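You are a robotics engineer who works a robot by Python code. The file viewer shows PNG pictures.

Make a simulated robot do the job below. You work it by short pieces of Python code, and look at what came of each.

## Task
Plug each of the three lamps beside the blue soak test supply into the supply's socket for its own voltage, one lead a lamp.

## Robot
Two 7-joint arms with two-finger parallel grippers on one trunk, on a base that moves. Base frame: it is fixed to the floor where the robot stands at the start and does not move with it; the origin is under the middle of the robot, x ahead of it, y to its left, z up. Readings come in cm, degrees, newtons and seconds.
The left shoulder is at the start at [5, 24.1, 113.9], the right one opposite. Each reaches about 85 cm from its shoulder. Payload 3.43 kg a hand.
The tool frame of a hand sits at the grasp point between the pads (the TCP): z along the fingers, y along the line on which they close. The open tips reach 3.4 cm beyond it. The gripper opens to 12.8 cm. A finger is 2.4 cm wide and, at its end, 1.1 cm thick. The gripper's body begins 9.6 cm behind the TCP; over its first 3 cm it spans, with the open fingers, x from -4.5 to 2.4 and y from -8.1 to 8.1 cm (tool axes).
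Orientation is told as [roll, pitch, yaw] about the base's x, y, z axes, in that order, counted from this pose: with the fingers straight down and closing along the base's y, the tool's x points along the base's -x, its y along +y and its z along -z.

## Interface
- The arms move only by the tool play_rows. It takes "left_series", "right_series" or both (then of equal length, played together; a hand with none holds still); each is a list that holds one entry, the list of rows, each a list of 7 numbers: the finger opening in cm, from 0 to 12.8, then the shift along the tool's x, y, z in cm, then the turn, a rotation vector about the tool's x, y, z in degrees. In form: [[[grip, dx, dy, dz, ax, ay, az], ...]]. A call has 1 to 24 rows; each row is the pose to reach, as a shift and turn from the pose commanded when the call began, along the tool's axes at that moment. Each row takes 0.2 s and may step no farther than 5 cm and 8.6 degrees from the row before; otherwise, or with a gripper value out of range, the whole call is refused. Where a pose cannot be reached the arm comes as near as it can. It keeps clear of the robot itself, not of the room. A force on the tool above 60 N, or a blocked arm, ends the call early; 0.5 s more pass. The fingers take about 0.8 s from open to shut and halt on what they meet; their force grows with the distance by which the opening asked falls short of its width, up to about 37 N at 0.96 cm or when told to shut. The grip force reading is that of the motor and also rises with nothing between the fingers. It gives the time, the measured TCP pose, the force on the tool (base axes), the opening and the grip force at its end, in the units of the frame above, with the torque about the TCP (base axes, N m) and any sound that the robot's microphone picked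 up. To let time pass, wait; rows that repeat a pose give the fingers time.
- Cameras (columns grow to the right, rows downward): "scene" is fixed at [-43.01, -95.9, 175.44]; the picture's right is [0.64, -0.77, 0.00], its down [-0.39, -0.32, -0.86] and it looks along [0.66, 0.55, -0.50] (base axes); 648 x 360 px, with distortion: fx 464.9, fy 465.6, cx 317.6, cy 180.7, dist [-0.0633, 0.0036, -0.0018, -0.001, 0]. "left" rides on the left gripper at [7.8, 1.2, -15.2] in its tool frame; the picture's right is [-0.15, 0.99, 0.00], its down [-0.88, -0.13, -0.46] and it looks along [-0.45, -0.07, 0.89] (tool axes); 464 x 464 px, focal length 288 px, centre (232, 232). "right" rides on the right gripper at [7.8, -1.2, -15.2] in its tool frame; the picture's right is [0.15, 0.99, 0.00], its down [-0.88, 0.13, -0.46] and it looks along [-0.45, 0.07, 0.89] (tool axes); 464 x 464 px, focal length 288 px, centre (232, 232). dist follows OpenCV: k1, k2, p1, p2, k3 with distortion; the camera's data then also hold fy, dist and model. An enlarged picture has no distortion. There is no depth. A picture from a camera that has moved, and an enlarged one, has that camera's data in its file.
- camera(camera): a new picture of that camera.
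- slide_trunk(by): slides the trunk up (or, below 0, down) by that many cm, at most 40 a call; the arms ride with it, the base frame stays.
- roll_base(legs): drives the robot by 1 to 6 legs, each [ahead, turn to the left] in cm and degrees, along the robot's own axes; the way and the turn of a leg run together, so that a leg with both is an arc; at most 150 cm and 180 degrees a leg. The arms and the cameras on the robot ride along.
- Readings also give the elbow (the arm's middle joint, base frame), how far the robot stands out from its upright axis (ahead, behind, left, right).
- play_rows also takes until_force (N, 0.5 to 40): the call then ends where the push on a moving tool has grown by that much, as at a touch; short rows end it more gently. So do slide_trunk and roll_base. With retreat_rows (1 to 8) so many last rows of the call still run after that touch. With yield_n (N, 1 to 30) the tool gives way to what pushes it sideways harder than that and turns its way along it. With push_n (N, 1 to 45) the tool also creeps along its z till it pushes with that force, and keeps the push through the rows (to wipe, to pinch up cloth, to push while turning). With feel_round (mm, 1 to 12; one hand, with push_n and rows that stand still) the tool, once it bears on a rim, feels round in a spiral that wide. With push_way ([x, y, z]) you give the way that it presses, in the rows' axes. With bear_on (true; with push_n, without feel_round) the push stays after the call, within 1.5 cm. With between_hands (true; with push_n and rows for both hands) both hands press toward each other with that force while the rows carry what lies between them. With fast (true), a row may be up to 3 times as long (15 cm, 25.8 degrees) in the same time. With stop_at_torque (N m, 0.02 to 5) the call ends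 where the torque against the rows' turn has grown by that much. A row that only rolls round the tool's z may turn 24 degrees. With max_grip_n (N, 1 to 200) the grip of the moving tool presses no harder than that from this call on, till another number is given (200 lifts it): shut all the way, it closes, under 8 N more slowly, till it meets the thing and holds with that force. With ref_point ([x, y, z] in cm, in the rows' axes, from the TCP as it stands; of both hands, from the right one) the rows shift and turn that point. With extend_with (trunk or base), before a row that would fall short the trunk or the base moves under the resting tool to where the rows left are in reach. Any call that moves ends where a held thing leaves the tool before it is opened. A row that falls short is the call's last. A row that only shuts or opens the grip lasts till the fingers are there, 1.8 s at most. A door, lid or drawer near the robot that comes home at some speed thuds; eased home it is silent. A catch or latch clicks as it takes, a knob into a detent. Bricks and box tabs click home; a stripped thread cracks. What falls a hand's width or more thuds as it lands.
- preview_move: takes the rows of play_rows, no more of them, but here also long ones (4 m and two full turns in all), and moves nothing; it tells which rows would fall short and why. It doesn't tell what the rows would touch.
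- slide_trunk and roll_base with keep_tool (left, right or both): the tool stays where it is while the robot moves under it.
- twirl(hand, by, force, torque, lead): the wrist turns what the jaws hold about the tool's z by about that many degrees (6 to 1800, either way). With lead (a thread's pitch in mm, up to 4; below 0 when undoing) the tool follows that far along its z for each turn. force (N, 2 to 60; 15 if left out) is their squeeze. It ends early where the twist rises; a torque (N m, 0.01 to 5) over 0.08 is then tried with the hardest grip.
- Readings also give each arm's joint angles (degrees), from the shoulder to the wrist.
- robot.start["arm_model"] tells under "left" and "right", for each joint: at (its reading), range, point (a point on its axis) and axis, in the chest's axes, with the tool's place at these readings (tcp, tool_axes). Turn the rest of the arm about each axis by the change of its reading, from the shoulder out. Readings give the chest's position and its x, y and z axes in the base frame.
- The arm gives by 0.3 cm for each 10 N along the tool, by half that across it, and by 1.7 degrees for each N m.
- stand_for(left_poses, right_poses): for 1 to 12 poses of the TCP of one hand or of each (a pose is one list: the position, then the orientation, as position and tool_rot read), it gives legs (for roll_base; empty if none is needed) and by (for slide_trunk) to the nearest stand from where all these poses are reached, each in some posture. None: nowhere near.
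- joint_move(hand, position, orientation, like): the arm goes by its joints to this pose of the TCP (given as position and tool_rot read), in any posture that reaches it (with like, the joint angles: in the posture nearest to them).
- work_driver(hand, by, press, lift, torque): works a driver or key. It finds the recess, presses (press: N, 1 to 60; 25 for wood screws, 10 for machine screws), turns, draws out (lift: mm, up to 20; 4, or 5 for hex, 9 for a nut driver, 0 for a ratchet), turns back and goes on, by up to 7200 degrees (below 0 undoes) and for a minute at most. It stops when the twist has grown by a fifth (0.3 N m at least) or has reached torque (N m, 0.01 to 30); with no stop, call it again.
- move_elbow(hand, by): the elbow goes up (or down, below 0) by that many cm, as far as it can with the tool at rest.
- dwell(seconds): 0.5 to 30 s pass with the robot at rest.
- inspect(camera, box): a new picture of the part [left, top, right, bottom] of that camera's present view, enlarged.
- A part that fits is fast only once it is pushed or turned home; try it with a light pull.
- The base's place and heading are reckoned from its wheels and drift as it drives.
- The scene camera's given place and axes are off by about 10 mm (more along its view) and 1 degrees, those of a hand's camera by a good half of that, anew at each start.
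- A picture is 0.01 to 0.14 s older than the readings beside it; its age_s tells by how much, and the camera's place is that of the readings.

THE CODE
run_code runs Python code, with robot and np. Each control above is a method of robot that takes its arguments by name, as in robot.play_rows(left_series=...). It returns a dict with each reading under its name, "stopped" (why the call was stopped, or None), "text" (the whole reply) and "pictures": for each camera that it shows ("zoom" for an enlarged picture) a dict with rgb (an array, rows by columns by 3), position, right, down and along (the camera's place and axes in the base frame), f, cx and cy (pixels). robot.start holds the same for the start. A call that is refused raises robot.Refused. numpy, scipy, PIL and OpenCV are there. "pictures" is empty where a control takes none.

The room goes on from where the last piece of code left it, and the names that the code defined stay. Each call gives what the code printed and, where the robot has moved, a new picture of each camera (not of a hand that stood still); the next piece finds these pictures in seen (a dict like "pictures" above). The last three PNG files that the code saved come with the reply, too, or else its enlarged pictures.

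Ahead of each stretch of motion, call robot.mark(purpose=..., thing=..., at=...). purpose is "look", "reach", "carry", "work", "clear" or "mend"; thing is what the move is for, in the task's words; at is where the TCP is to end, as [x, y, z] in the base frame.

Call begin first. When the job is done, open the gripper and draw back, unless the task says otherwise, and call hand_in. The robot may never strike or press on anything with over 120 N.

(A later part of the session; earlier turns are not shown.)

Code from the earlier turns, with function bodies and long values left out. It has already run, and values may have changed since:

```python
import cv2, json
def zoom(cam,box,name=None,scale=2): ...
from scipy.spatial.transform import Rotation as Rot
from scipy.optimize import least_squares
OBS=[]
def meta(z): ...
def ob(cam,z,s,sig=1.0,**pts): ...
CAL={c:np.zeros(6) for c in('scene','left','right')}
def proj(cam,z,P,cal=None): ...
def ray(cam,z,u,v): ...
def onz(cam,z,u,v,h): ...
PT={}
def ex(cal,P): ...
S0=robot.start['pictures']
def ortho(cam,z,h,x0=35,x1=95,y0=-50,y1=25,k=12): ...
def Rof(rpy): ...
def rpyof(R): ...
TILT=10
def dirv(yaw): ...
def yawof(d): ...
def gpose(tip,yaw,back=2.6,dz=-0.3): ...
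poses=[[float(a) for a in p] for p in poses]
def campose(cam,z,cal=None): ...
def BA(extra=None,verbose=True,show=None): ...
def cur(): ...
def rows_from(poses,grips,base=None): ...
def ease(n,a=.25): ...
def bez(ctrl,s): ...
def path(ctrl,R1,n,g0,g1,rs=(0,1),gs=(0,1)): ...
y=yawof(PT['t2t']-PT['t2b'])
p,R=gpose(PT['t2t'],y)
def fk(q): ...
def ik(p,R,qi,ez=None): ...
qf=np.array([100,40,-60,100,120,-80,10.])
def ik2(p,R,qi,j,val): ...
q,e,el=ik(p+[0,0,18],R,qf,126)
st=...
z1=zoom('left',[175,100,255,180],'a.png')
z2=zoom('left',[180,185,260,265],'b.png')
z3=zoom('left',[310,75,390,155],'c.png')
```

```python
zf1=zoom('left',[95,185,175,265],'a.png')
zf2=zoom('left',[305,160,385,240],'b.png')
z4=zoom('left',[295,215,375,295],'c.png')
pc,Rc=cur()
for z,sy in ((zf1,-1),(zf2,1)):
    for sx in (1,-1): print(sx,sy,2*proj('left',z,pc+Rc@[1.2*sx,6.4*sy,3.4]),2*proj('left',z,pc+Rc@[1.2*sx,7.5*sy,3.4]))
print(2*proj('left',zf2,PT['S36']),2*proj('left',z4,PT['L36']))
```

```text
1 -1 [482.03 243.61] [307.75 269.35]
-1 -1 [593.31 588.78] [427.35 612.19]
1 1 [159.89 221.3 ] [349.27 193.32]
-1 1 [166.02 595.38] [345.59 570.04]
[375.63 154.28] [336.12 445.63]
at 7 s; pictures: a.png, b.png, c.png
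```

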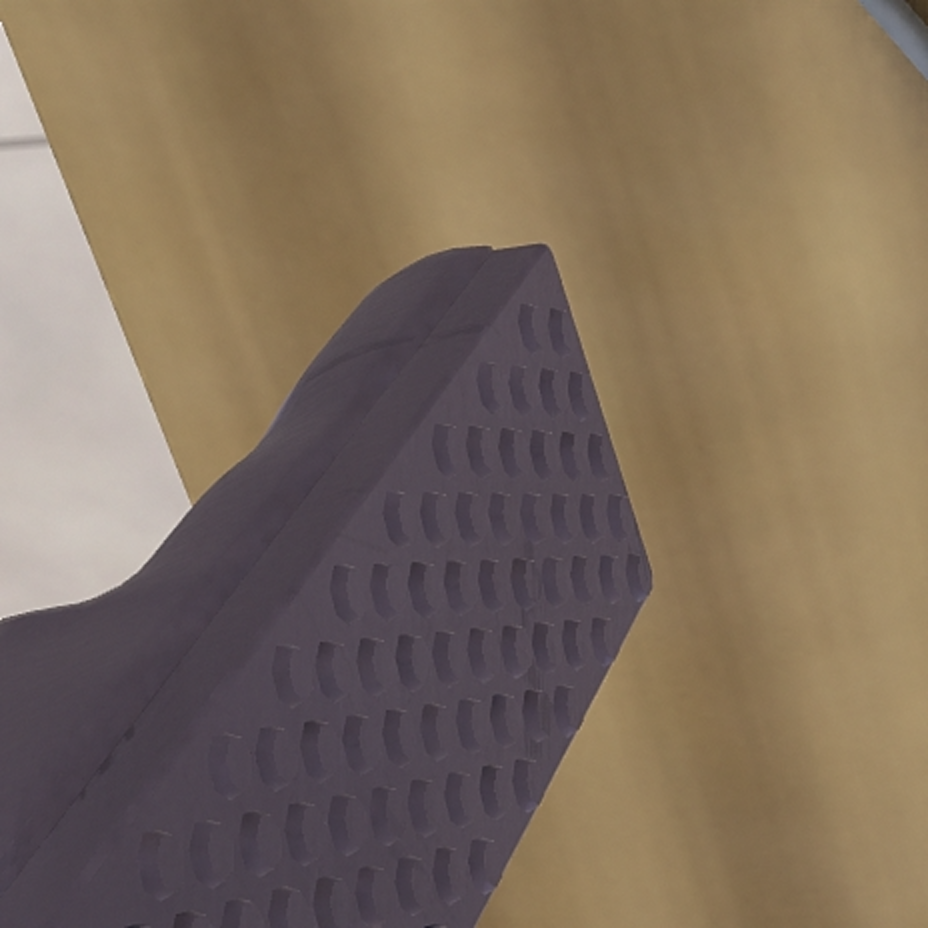

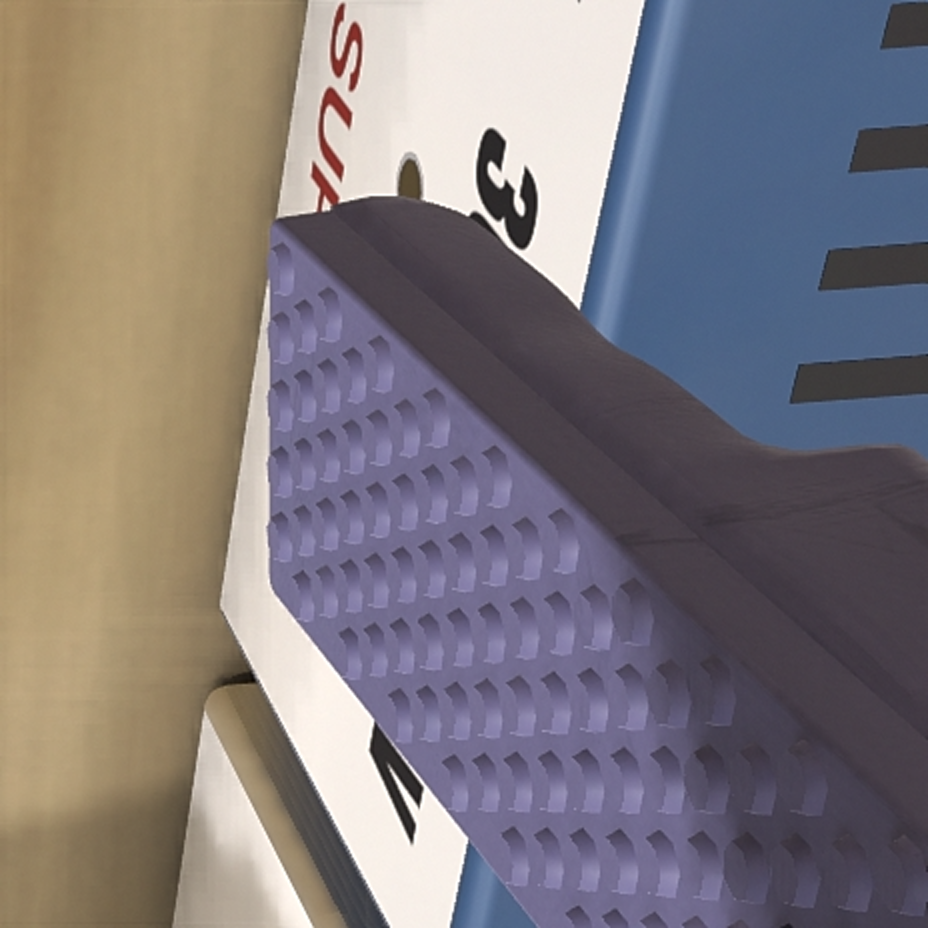

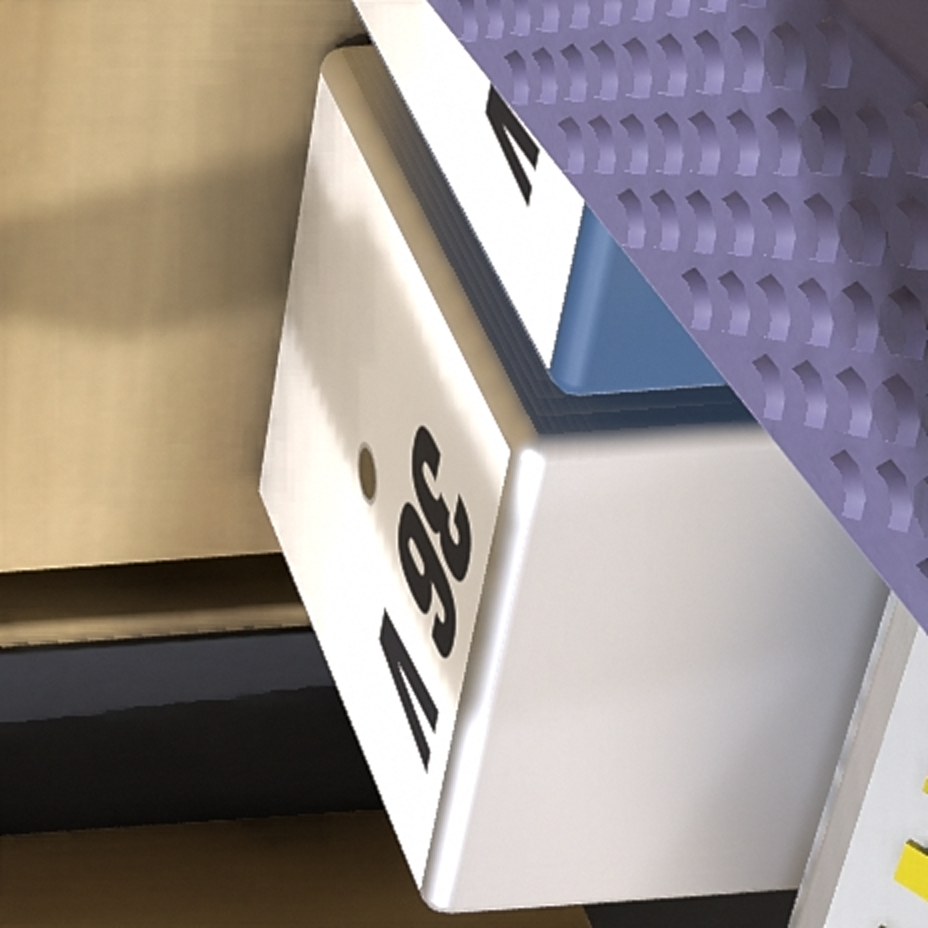

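```python
ob('left',z1,2,sig=1.5,t1t=(297,698),t2t=(669,643),t1b=(208,277),t2b=(608,213))
ob('left',z2,2,sig=1.5,g1t=(423,693),g2t=(673,552),g1b=(214,471),g2b=(470,316))
ob('left',z3,2,S12=(526,159),S24=(431,714))
ob('left',z4,2,L36=(368,473),L36br=(260,491),L36bl=(321,68))
ob('left',zf2,2,Sbr=(221,607))
FING=[(meta(zf1),pc+Rc@[1.2,-6.4,3.4],(548,240)),(meta(zf1),pc+Rc@[-1.2,-6.4,3.4],(655,584)),(meta(zf2),pc+Rc@[1.2,6.4,3.4],(270,219)),(meta(zf2),pc+Rc@[-1.2,6.4,3.4],(271,587))]
VIEW={}
def vkey(cam,z): return (cam,)+tuple(np.round(z['position'],2))
def campose(cam,z,cal=None,view=None):
    cal=cal or CAL; c=cal[cam]
    if '_R' not in z:
        R=np.stack([z['right'],z['down'],z['along']],1); U,_,Vt=np.linalg.svd(R); z['_R']=U@Vt
    R=z['_R']
    if view is not None: c=c+view
    p,R=z['position']+R@c[:3], R@cv2.Rodrigues(np.radians(c[3:]))[0]
    if z.get('old') or cam=='scene':
        d=cal['drift']; D=cv2.Rodrigues(np.radians([0,0,d[2]]))[0]; p=D@p+[d[0],d[1],0]; R=D@R
    return p,R
def BA(extra=None,verbose=True,show=None):
    names=sorted({o[2] for o in OBS}); G={}
    for o in OBS: G.setdefault(vkey(o[0],o[1]),[]).append(o)
    keys=list(G); x0=[CAL[c] for c in('scene','left','right','drift')]
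    for n in names:
        if n not in PT:
            o=[o for o in OBS if o[2]==n][0]; PT[n]=onz(o[0],o[1],o[3],o[4],82)
        x0.append(PT[n])
    x0+= [VIEW.get(k,np.zeros(6)) for k in keys]
    x0=np.concatenate(x0); N=21+3*len(names)
    A={k:(np.array([names.index(o[2]) for o in G[k]]),np.array([[o[1]['f'],o[1]['cx']-o[3],o[1]['cy']-o[4],o[5]] for o in G[k]])) for k in keys}
    def un(x): return {'scene':x[:6],'left':x[6:12],'right':x[12:18],'drift':x[18:21]},x[21:N].reshape(-1,3),x[N:].reshape(-1,6)
    def f(x):
        cal,P,V=un(x); r=[]
        for k,v in zip(keys,V):
            p,R=campose(k[0],G[k][0][1],cal,v); i,a=A[k]; q=(P[i]-p)@R
            r.append(((a[:,:1]*q[:,:2]/q[:,2:]+a[:,1:3])/a[:,3:]).ravel())
        for z,X,uv in FING: r.append((proj('left',z,X,cal)-np.array(uv)/2)/4)
        r+=[cal['scene']/[1,1,1.5,.8,.8,.8],cal['drift'],(V/[.04,.04,.04,.06,.06,.06]).ravel()]
        for c in('left','right'): r.append(cal[c]/[.4,.4,.6,.45,.45,.45])
        if extra: r.append(np.array(extra(cal,dict(zip(names,P)))))
        return np.concatenate(r)
    s=least_squares(f,x0,loss='soft_l1',f_scale=2)
    cal,P,V=un(s.x); CAL.update(cal); PT.update(dict(zip(names,P))); VIEW.update(dict(zip(keys,V)))
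    sd=np.sqrt(np.diag(np.linalg.pinv(s.jac.T@s.jac)))
    if verbose:
        for i,c in enumerate(cal): print(c,cal[c],sd[6*i:6*i+len(cal[c])])
        for i,n in enumerate(names):
            if (show is None and len(n)==3) or (show and n in show): print(n,PT[n],sd[21+3*i:24+3*i])
        res=s.fun[:2*len(OBS)].reshape(-1,2); print('rms',np.sqrt((res**2).mean()),'fing',s.fun[2*len(OBS):2*len(OBS)+2*len(FING)])
        for o,r_ in zip([o for k in keys for o in G[k]],res):
            if np.abs(r_).max()>2: print('big',o[0],o[2],r_)
        print(V[-4:])
BA(ex)
```

```text
scene [ 0.3   0.42  1.3  -0.63 -0.65  0.34] [0.54 0.43 0.65 0.16 0.2  0.2 ]
left [-0.48  0.18 -0.14  0.33  0.18  0.45] [0.05 0.05 0.07 0.11 0.12 0.16]
right [-0.13 -0.07  0.65  0.23  0.09 -0.16] [0.3  0.3  0.21 0.3  0.3  0.22]
drift [-0.37  0.33  0.6 ] [0.15 0.2  0.11]
L12 [75.32 -6.82 85.57] [0.11 0.09 0.2 ]
L24 [77.86  2.51 85.57] [0.14 0.12 0.22]
L36 [ 67.45 -36.1   85.56] [0.09 0.12 0.18]
S12 [ 73.28 -14.48  85.58] [0.08 0.08 0.18]
S24 [ 72.02 -19.14  85.58] [0.08 0.08 0.18]
S36 [ 70.76 -23.8   85.58] [0.08 0.09 0.18]
S48 [ 69.5  -28.46  85.58] [0.08 0.1  0.18]
Sbl [ 74.05 -11.86  81.78] [0.11 0.09 0.21]
Sbr [ 68.84 -31.1   81.84] [0.08 0.11 0.2 ]
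g1b [ 50.83 -26.72  82.22] [0.08 0.09 0.18]
g1t [ 52.01 -31.08  82.23] [0.08 0.1  0.18]
g2b [ 54.69 -25.63  82.22] [0.07 0.08 0.18]
g2t [ 55.89 -29.99  82.23] [0.07 0.09 0.19]
r1b [70.41  5.09 82.25] [0.12 0.1  0.2 ]
r1t [74.8   4.6  82.22] [0.12 0.11 0.2 ]
r2b [70.81  9.06 82.23] [0.13 0.11 0.2 ]
r2t [75.17  8.56 82.29] [0.13 0.12 0.2 ]
t1b [ 55.93 -12.98  82.35] [0.06 0.06 0.18]
t1t [ 55.06 -17.46  82.27] [0.06 0.06 0.18]
t2b [ 59.94 -13.77  82.25] [0.06 0.06 0.19]
t2t [ 59.09 -18.23  82.27] [0.06 0.06 0.19]
rms 0.5168506075800735 fing [-0.09 -0.28  0.23  0.64 -0.25 -0.92 -0.36  0.74]
[[ 0.   -0.    0.    0.02  0.01  0.01]
 [-0.   -0.    0.    0.    0.   -0.  ]
 [ 0.   -0.   -0.02  0.    0.03 -0.04]
 [ 0.01  0.    0.01 -0.01 -0.02  0.04]]
at 7 s; pictures: none, as the robot has not moved
```

```python
def F(v): return [float(a) for a in v]
def brief(r):
    print('stopped',r['stopped'],'| t',r['clock'],'pos',r['left_position'],'rot',r['left_tool_rot'],'F',r['left_force'],'T',r['left_ft_torque'],'w',r['left_gripper_width'],'gf',r['left_finger_force'])
    e=r['left_elbow']; print('  q',r['left_joint angles'],'elbow',e,'v',round(e[0]*.269+e[1]*.963,1))
    for l in r['text'].split('\n'):
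        if not l.startswith(('left_position','left_tool_rot','left_force:','left_ft_torque:','left_gripper','left_finger','left_joint','left_elbow','right_','clock','trunk','robot x','stands','chest')): print('  >',l)
def play(rows,**k):
    global st
    st=robot.play_rows(left_series=[rows],**k); brief(st); return st
y=yawof(PT['t2t']-PT['t2b']); p,R=gpose(PT['t2t'],y); print(p,y)
rows=path([p+[0,0,2]],R,7,12.8,3.6,gs=(0,.7))
play(rows)
def around(P,h=40,name='a.png',cam='left'):
    z=st['pictures'][cam] if cam in st['pictures'] else robot.camera(camera=cam)['pictures'][cam]
    u,v=proj(cam,z,P)
    if cam=='scene': b=[u-54,v-30,u+54,v+30]
    else:
        u=np.clip(u,h,464-h); v=np.clip(v,h,464-h); b=[u-h,v-h,u+h,v+h]
    return zoom(cam,[int(round(a)) for a in b],name)
z1=around((PT['t2t']+PT['t2b'])/2,name='a.png'); print(2*proj('left',z1,PT['t2t']),2*proj('left',z1,PT['t2b']))
z2=around((PT['S24']+PT['S36'])/2,name='b.png'); print(2*proj('left',z2,PT['S24']),2*proj('left',z2,PT['S36']))
```

```text
[ 59.68 -15.1   85.32] -100.82822559930437
stopped None | t 9.2 pos [59.93, -15.31, 87.22] rot [0.1, -9.8, -100.8] F [0.9, -0.6, -0.1] T [-0.02, -0.02, -0.02] w 3.59 gf 0.1
  q [105.5, 45.4, -115.4, 112.2, 95.5, -63.0, -3.4] elbow [62.44, 17.27, 119.36] v 33.4
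  > left joints allow a turn about the tool's z of: [160.0, -180.0]
[516.28 745.33] [414.02 141.28]
[603.99 119.28] [348.72 759.4 ]
at 9 s; pictures: scene, left, a.png, b.png
```

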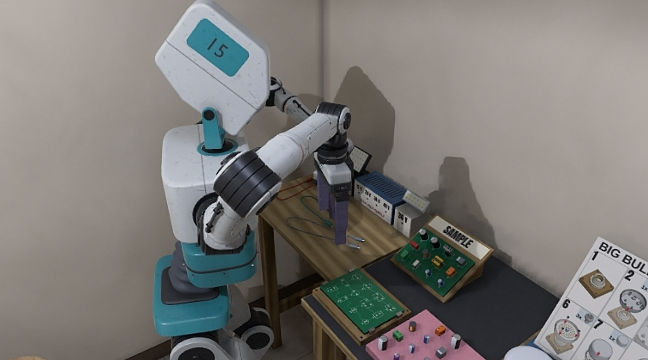

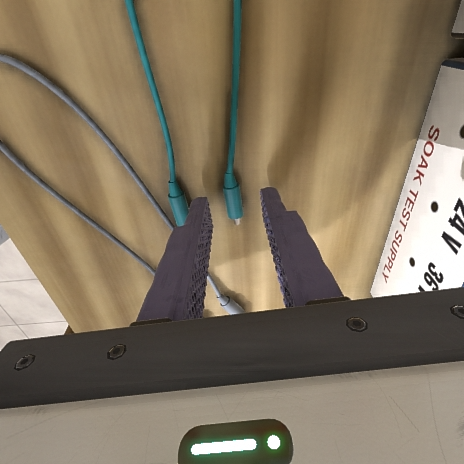

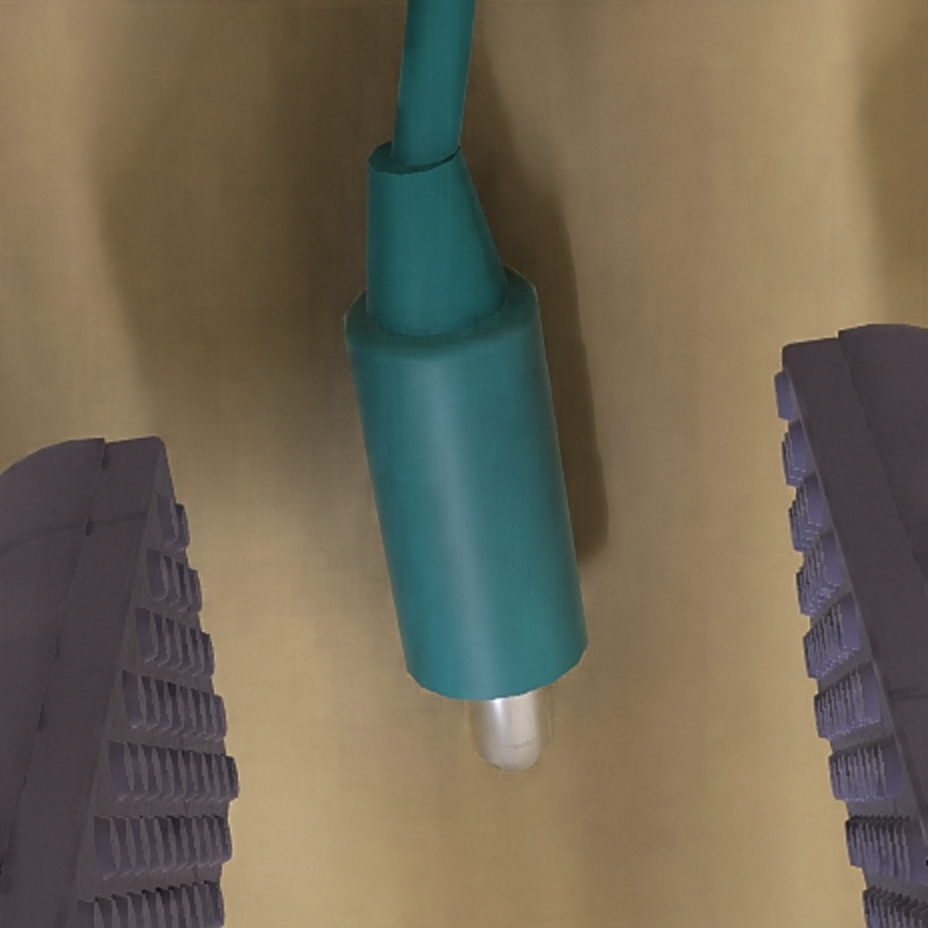

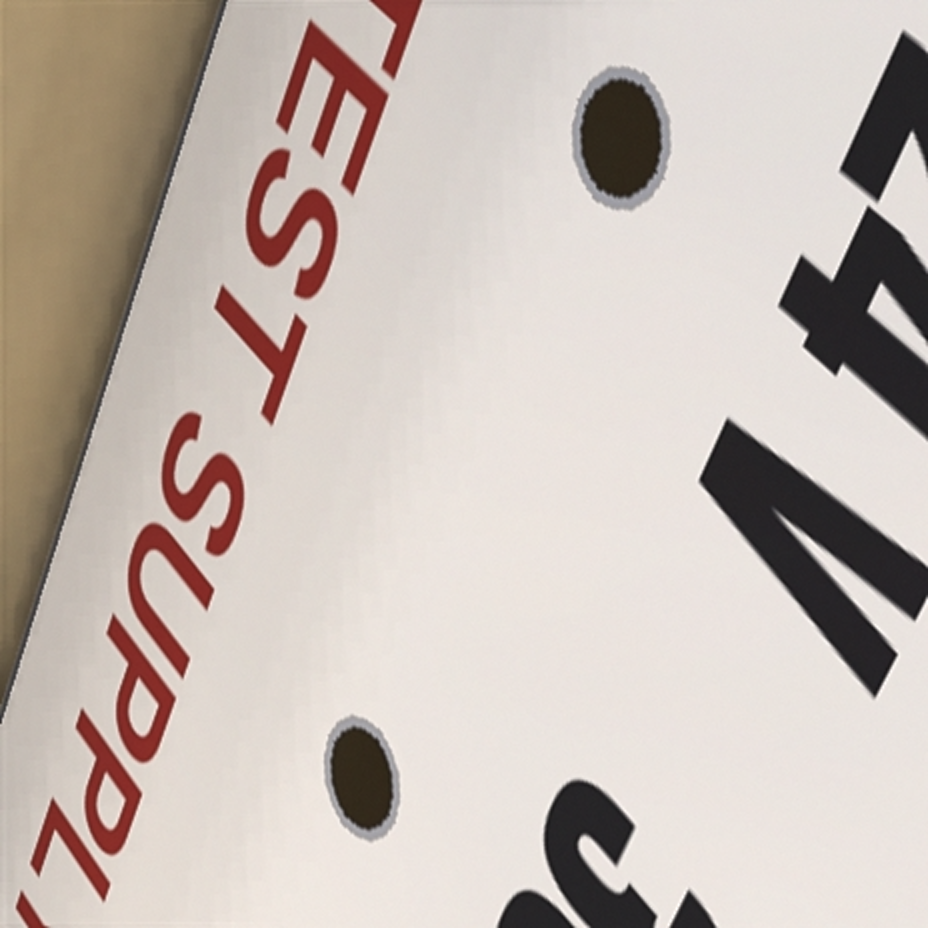

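```python
def camoff(s,z):
    Rr_=Rof(s['left_tool_rot']); return Rr_.T@(z['position']-s['left_position']), np.round(Rr_.T@z['along'],4).tolist()
print(camoff(robot.start,S0['left']),camoff(st,z1)); print(Rc.T@(zf1['position']-pc))
ob('left',z1,2,sig=3,t2t=(515,761)); ob('left',z1,2,sig=1.5,t2b=(414,155))
ob('left',z2,2,S24=(621,138),S36=(362,778))
BA(ex)
r=robot.camera(camera='left'); print(r.keys(), r['pictures']['left']['position'], z1['position'])
```

```text
(array([  7.67,   1.04, -15.08]), [-0.4519, -0.067, 0.8896]) (array([  7.66,   1.16, -15.31]), [-0.4515, -0.0688, 0.8896])
[  7.62   1.21 -15.16]
scene [ 0.13  0.44  1.98 -0.58 -0.63  0.29] [0.51 0.42 0.44 0.15 0.19 0.19]
left [-0.49  0.16 -0.12  0.27  0.21  0.45] [0.05 0.04 0.07 0.09 0.12 0.16]
right [-0.06 -0.02  0.73  0.16  0.16 -0.18] [0.29 0.29 0.2  0.3  0.3  0.22]
drift [-0.3   0.21  0.62] [0.15 0.17 0.11]
L12 [75.25 -6.84 85.78] [0.09 0.08 0.13]
L24 [77.77  2.46 85.78] [0.12 0.11 0.16]
L36 [ 67.42 -35.98  85.77] [0.08 0.09 0.11]
S12 [ 73.21 -14.45  85.79] [0.06 0.07 0.1 ]
S24 [ 71.96 -19.09  85.79] [0.05 0.07 0.1 ]
S36 [ 70.71 -23.73  85.79] [0.05 0.08 0.1 ]
S48 [ 69.46 -28.37  85.79] [0.06 0.08 0.1 ]
Sbl [ 73.99 -11.85  82.01] [0.09 0.09 0.12]
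Sbr [ 68.8  -31.01  82.07] [0.07 0.09 0.12]
g1b [ 50.88 -26.66  82.42] [0.06 0.07 0.11]
g1t [ 52.06 -31.    82.44] [0.07 0.08 0.11]
g2b [ 54.72 -25.57  82.43] [0.06 0.07 0.11]
g2t [ 55.92 -29.91  82.44] [0.06 0.08 0.11]
r1b [70.36  5.02 82.46] [0.1  0.08 0.13]
r1t [74.73  4.54 82.44] [0.11 0.09 0.13]
r2b [70.75  8.97 82.44] [0.11 0.09 0.13]
r2t [75.1   8.49 82.51] [0.12 0.1  0.13]
t1b [ 55.96 -12.98  82.56] [0.05 0.05 0.12]
t1t [ 55.09 -17.44  82.48] [0.05 0.06 0.11]
t2b [ 59.94 -13.77  82.46] [0.04 0.05 0.11]
t2t [ 59.09 -18.2   82.49] [0.05 0.06 0.11]
rms 0.5056648435439444 fing [-0.28 -0.35  0.07  0.6  -0.17 -1.   -0.32  0.68]
[[-0.   -0.    0.    0.    0.   -0.  ]
 [ 0.02 -0.   -0.01  0.01  0.05 -0.04]
 [ 0.    0.02 -0.01 -0.03 -0.02  0.04]
 [-0.   -0.01  0.02  0.   -0.01 -0.  ]]
dict_keys(['stopped', 'text', 'taken', 'pictures']) [ 62.95  -5.55 101.01] [ 62.95  -5.55 101.01]
at 9 s; pictures: none, as the robot has not moved
```

```python
# keep track of the commanded pose
def apply_row(P,row): return P[0]+P[1]@np.array(row[1:4]), P[1]@Rot.from_rotvec(np.radians(row[4:])).as_matrix()
CMD=apply_row((np.array([60.0,-14.63,103.24]),Rof([0,-10,-100.62])),rows[-1]); print(CMD[0],rpyof(CMD[1]))
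def meas(): return np.array(st['left_position'],float),Rof(st['left_tool_rot'])
def cur(): return CMD
def camtcp(z=None):
    z=z or st['pictures']['left']; return z['position']-meas()[1]@[7.75,1.17,-15.2]
def play(rows,**k):
    global st,CMD
    st=robot.play_rows(left_series=[rows],**k); brief(st)
    if st['stopped'] or k.get('push_n') or k.get('yield_n'): CMD=((meas()[0]+camtcp())/2,apply_row(CMD,rows[-1])[1] if np.abs(rows[-1][4:]).max()<1 else meas()[1])
    else: CMD=apply_row(CMD,rows[-1])
    print('  cmd',CMD[0],rpyof(CMD[1]),'meas-cmd',meas()[0]-CMD[0],'cam-cmd',camtcp()-CMD[0])
    return st
p,R=gpose(PT['t2t'],-100.85,dz=-0.35); print(p)
play(path([p],R,4,3.6,3.6),until_force=4)
if not st['stopped']:
    play([[0,0,0,0,0,0,0]])
zg=around(PT['t2t']-1.5*dirv(y),name='a.png')
```

```text
[ 59.85 -15.24  87.31] [   0.2   -10.1  -100.95]
[ 59.69 -15.07  85.49]
stopped None | t 10.5 pos [59.68, -15.17, 85.42] rot [0.1, -10.0, -100.9] F [-0.1, -0.6, 1.4] T [-0.01, 0.04, 0.0] w 3.59 gf 0.0
  q [103.5, 45.3, -116.2, 112.5, 93.0, -61.3, -2.4] elbow [62.45, 17.26, 118.37] v 33.4
  > left joints allow a turn about the tool's z of: [170.0, -180.0]
Traceback (most recent call last):
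  File "code19", line 17, in <module>
    play(path([p],R,4,3.6,3.6),until_force=4)
    ~~~~^^^^^^^^^^^^^^^^^^^^^^^^^^^^^^^^^^^^^
  File "code19", line 14, in play
    print('  cmd',CMD[0],rpyof(CMD[1]),'meas-cmd',meas()[0]-CMD[0],'cam-cmd',camtcp()-CMD[0])
                                                                             ~~~~~~^^
  File "code19", line 8, in camtcp
    z=z or st['pictures']['left']; return z['position']-meas()[1]@[7.75,1.17,-15.2]
           ~~~~~~~~~~~~~~^^^^^^^^
KeyError: 'left'
at 11 s; pictures: scene, left
```

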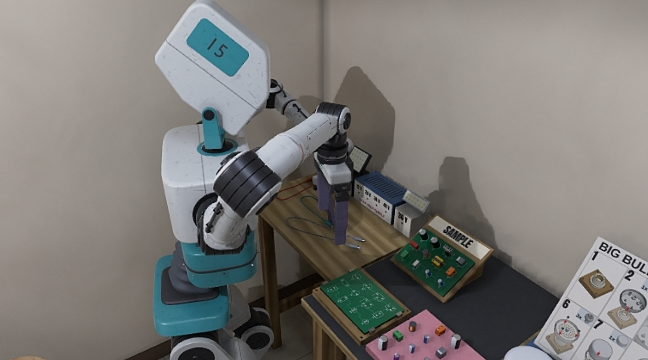

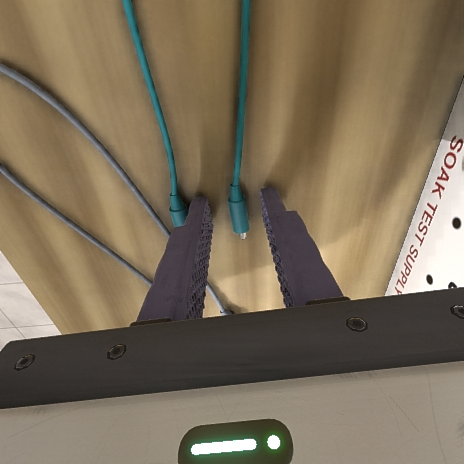

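```python
def pic(cam='left'): return robot.camera(camera=cam)['pictures'][cam]
def camtcp(z=None):
    z=z or pic(); return z['position']-meas()[1]@[7.75,1.17,-15.2]
print(CMD[0],camtcp()-CMD[0])
zg0=zoom('left',[200,175,280,255],'a.png'); print(2*proj('left',zg0,PT['t2t']),2*proj('left',zg0,PT['t2b']))
play([[0,0,0,0,0,0,0]])
zg=zoom('left',[200,175,280,255],'b.png')
```

```text
[ 59.69 -15.07  85.49] [-0.08 -0.02  0.09]
[497.73 761.19] [395.94 141.02]
stopped None | t 11.3 pos [59.67, -15.15, 85.41] rot [-0.1, -9.9, -100.8] F [0.3, 0.9, 3.4] T [0.05, 0.03, -0.01] w 1.08 gf 37.2
  q [103.5, 45.3, -116.2, 112.5, 93.1, -61.3, -2.5] elbow [62.45, 17.26, 118.37] v 33.4
  > left_mean force: [-0.01, 0.55, 2.81]
  > left joints allow a turn about the tool's z of: [170.0, -180.0]
  cmd [ 59.69 -15.07  85.49] [   0.    -10.   -100.85] meas-cmd [-0.02 -0.08 -0.08] cam-cmd [-0.12  0.01  0.08]
at 11 s; pictures: scene, left, a.png, b.png
```

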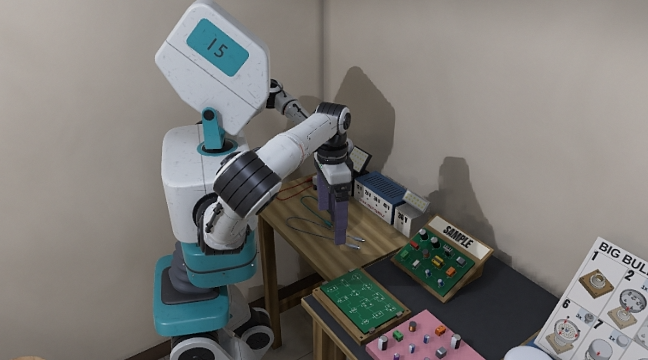

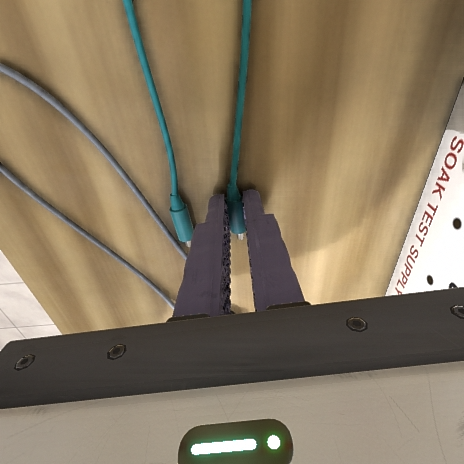

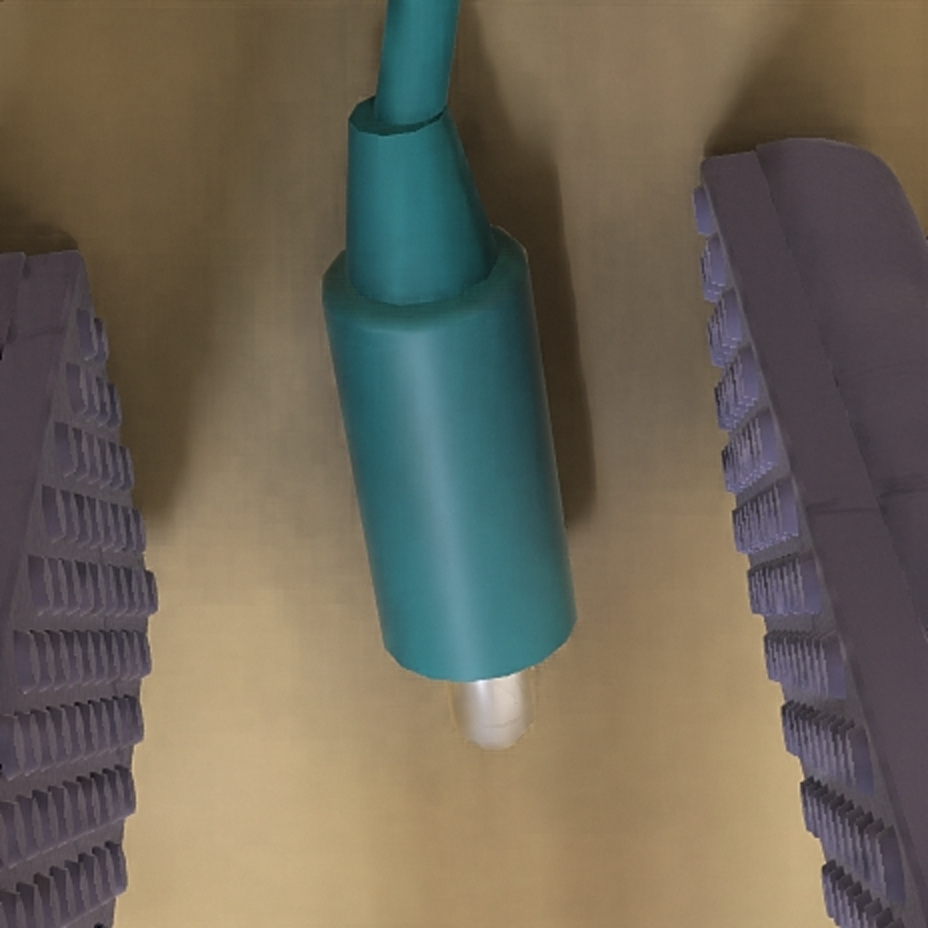

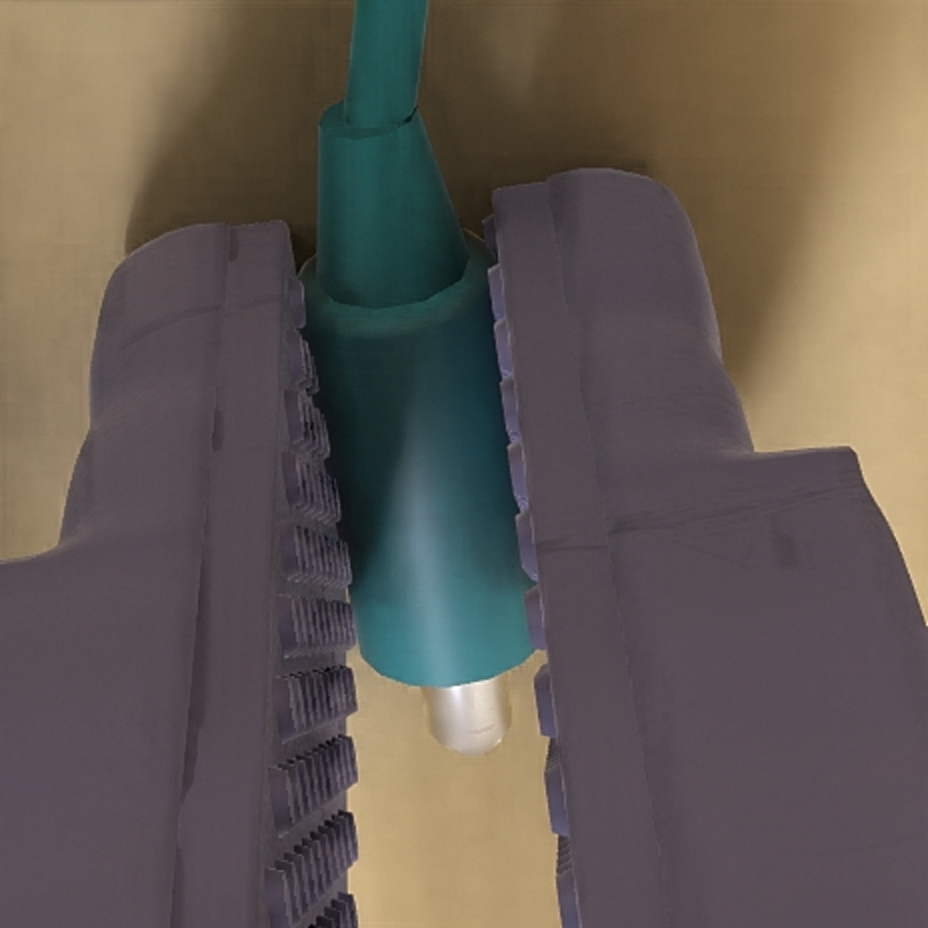

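```python
for n in ('L12','L24','L36','S'): print(n,yawof(PT[n+'bl']-PT[n+'br'])-90,np.linalg.norm(PT[n+'bl']-PT[n+'br']))
PZ=82.47; RP=0.25
def pin_tool(z,u,v):
    c=onz('left',z,u/2,v/2,PZ); return CMD[1].T@(c-camtcp(z))
PIN=pin_tool(zg,468,712); print('pin ball centre in tool',PIN)
YS=-15.2
def spose(S,gap,yaw=None):
    yaw=YS if yaw is None else yaw
    R=Rof([0,-TILT,yaw]); return np.array(S)-(gap+RP)*dirv(yaw)-R@PIN,R
p,R=spose(PT['L12'],0.8); print(p)
rows=path([CMD[0]+[0,0,5],p-4*dirv(YS)+[0,0,1],p],R,16,0,0,rs=(0.08,0.97))
pv=robot.preview_move(left_series=[rows])['text']; print(pv)
if 'short' not in pv:
    robot.mark(purpose='carry',thing='teal lead to the 12 V lamp',at=F(p))
    play(rows)
    z1=zoom('left',[200,195,280,275],'a.png'); print(2*proj('left',z1,PT['L12']))
    z2=zoom('left',[150,140,330,320],'b.png'); print(2*proj('left',z2,PT['L12bl']),2*proj('left',z2,PT['L12br']))
```

```text
L12 -15.08077381588231 7.247451973662974
L24 -15.269258351930517 7.33825554644711
L36 -14.922802519329466 7.290036881556491
S -15.145921688665766 19.84230826185029
pin ball centre in tool [-2.16 -0.05  3.53]
[71.61 -5.79 88.88]
every row is in reach
stopped None | t 14.9 pos [71.72, -5.88, 88.87] rot [0.1, -10.0, -15.1] F [-0.2, -0.1, -0.9] T [0.02, 0.03, 0.01] w 1.08 gf 36.4
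  q [111.0, 56.7, -120.1, 106.8, 88.1, -71.1, 67.6] elbow [60.66, 23.39, 119.55] v 38.8
  > left joints allow a turn about the tool's z of: [240.0, -100.0]
  cmd [71.61 -5.79 88.88] [ -0.  -10.  -15.2] meas-cmd [ 0.11 -0.09 -0.01] cam-cmd [ 0.14 -0.03 -0.11]
[494.66 593.79]
[681.42 376.79] [252.17 439.88]
at 15 s; pictures: scene, left, a.png, b.png
```

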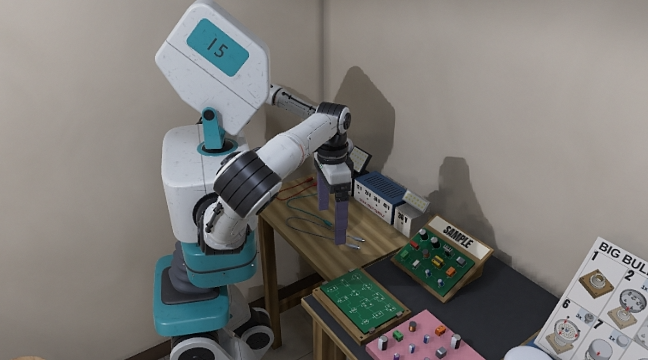

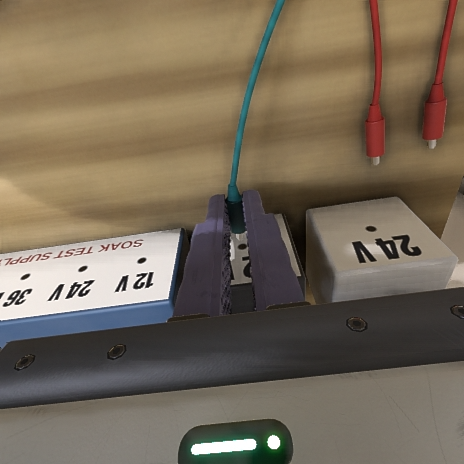

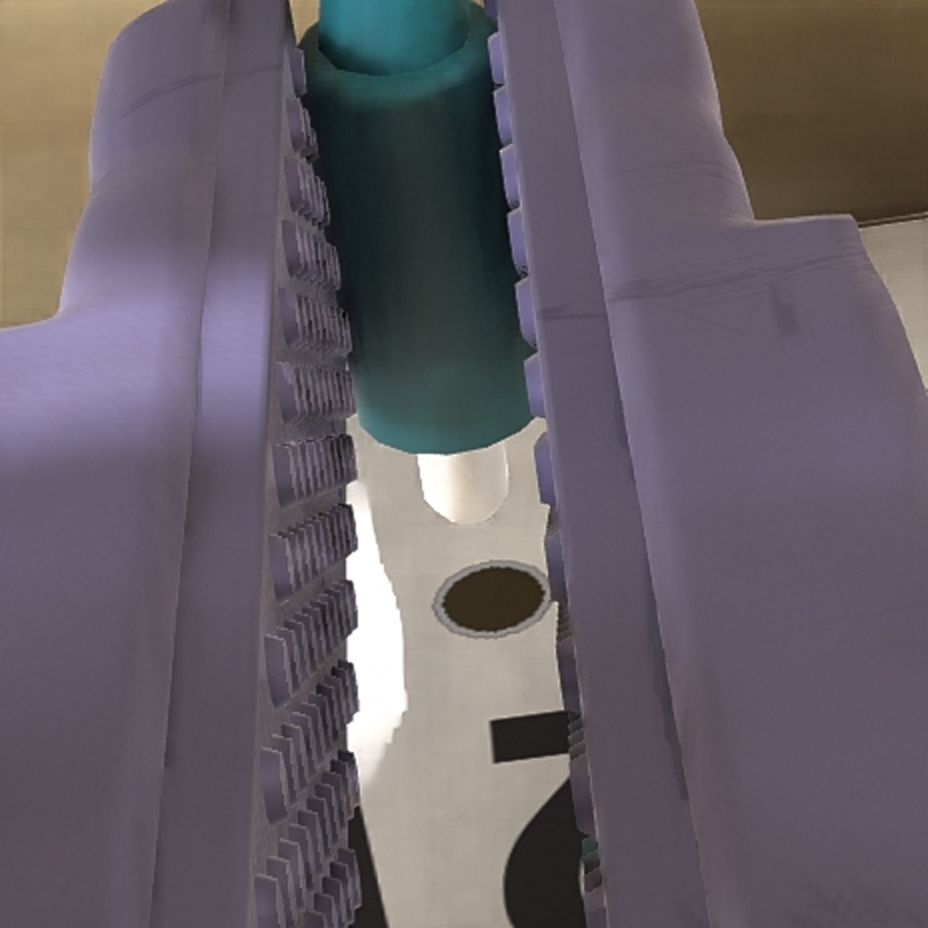

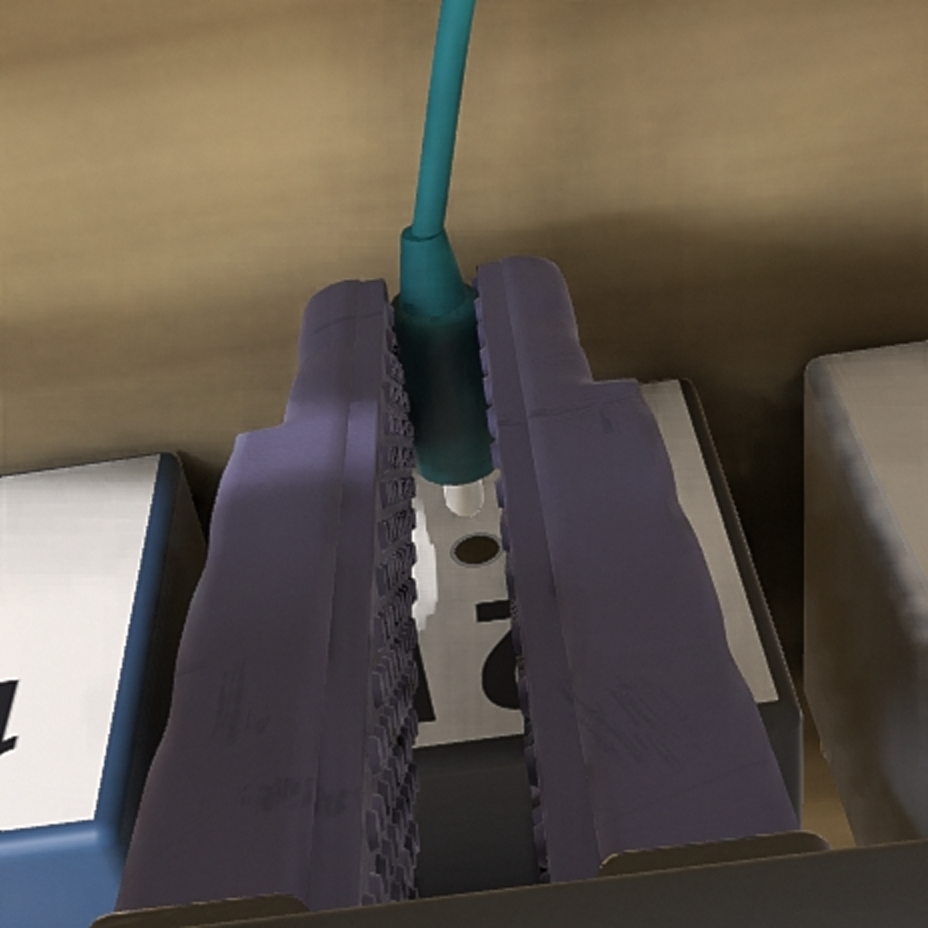

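```python
def findsock(n,full=None,h=40):
    full=full or pic(); u,v=proj('left',full,PT[n])
    if not(4<u<460 and 4<v<460): return None
    uu=int(np.clip(round(u),h,464-h)); vv=int(np.clip(round(v),h,464-h)); z=zoom('left',[uu-h,vv-h,uu+h,vv+h])
    e=proj('left',z,PT[n]); g=cv2.GaussianBlur(z['rgb'][...,2],(0,0),.8).astype(float)
    t=np.linspace(0,2*np.pi,24); ring=proj('left',z,PT[n]+.32*(np.cos(t)[:,None]*dirv(YS+90)+np.sin(t)[:,None]*[0,0,1])); A0=cv2.contourArea(ring.astype(np.float32))
    w=g[max(0,int(e[1])-40):int(e[1])+40,max(0,int(e[0])-40):int(e[0])+40]
    th=np.percentile(w,3)+.3*(np.percentile(w,75)-np.percentile(w,3))
    k,lab,s,c=cv2.connectedComponentsWithStats((g<th).astype(np.uint8))
    best=[(np.linalg.norm(c[i]+.5-e),i) for i in range(1,k) if .7*A0<s[i,4]<1.4*A0]
    if not best or min(best)[0]>45: return None
    i=min(best)[1]; print(n,'found',c[i]+.5,'off',c[i]+.5-e,'area',round(s[i,4]/A0,2)); return z,c[i]+.5
full=pic(); FS={}
for n in ('S12','S24','S36','L12','L24'):
    f_=findsock(n,full)
    if f_: FS[n]=f_
z3=around((PT['r1t']+PT['r1b'])/2,name='a.png'); print(2*proj('left',z3,PT['r1t']),2*proj('left',z3,PT['r1b']))
z4=around((PT['r2t']+PT['r2b'])/2,name='b.png'); print(2*proj('left',z4,PT['r2t']),2*proj('left',z4,PT['r2b']))
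zs=zoom('scene',[262,175,370,235],'c.png')
```

```text
S12 found [231.46 235.41] off [2.26 2.02] area 1.0
S24 found [237.43 237.  ] off [4.68 2.26] area 1.01
S36 found [147.73 236.67] off [6.83 2.14] area 1.0
L12 found [229.38 235.88] off [-0.55  2.78] area 1.01
L24 found [226.99 237.02] off [-7.13  2.23] area 1.01
[471.31 782.08] [465.62  95.52]
[567.81 811.97] [645.03  73.9 ]
at 15 s; pictures: a.png, b.png, c.png
```

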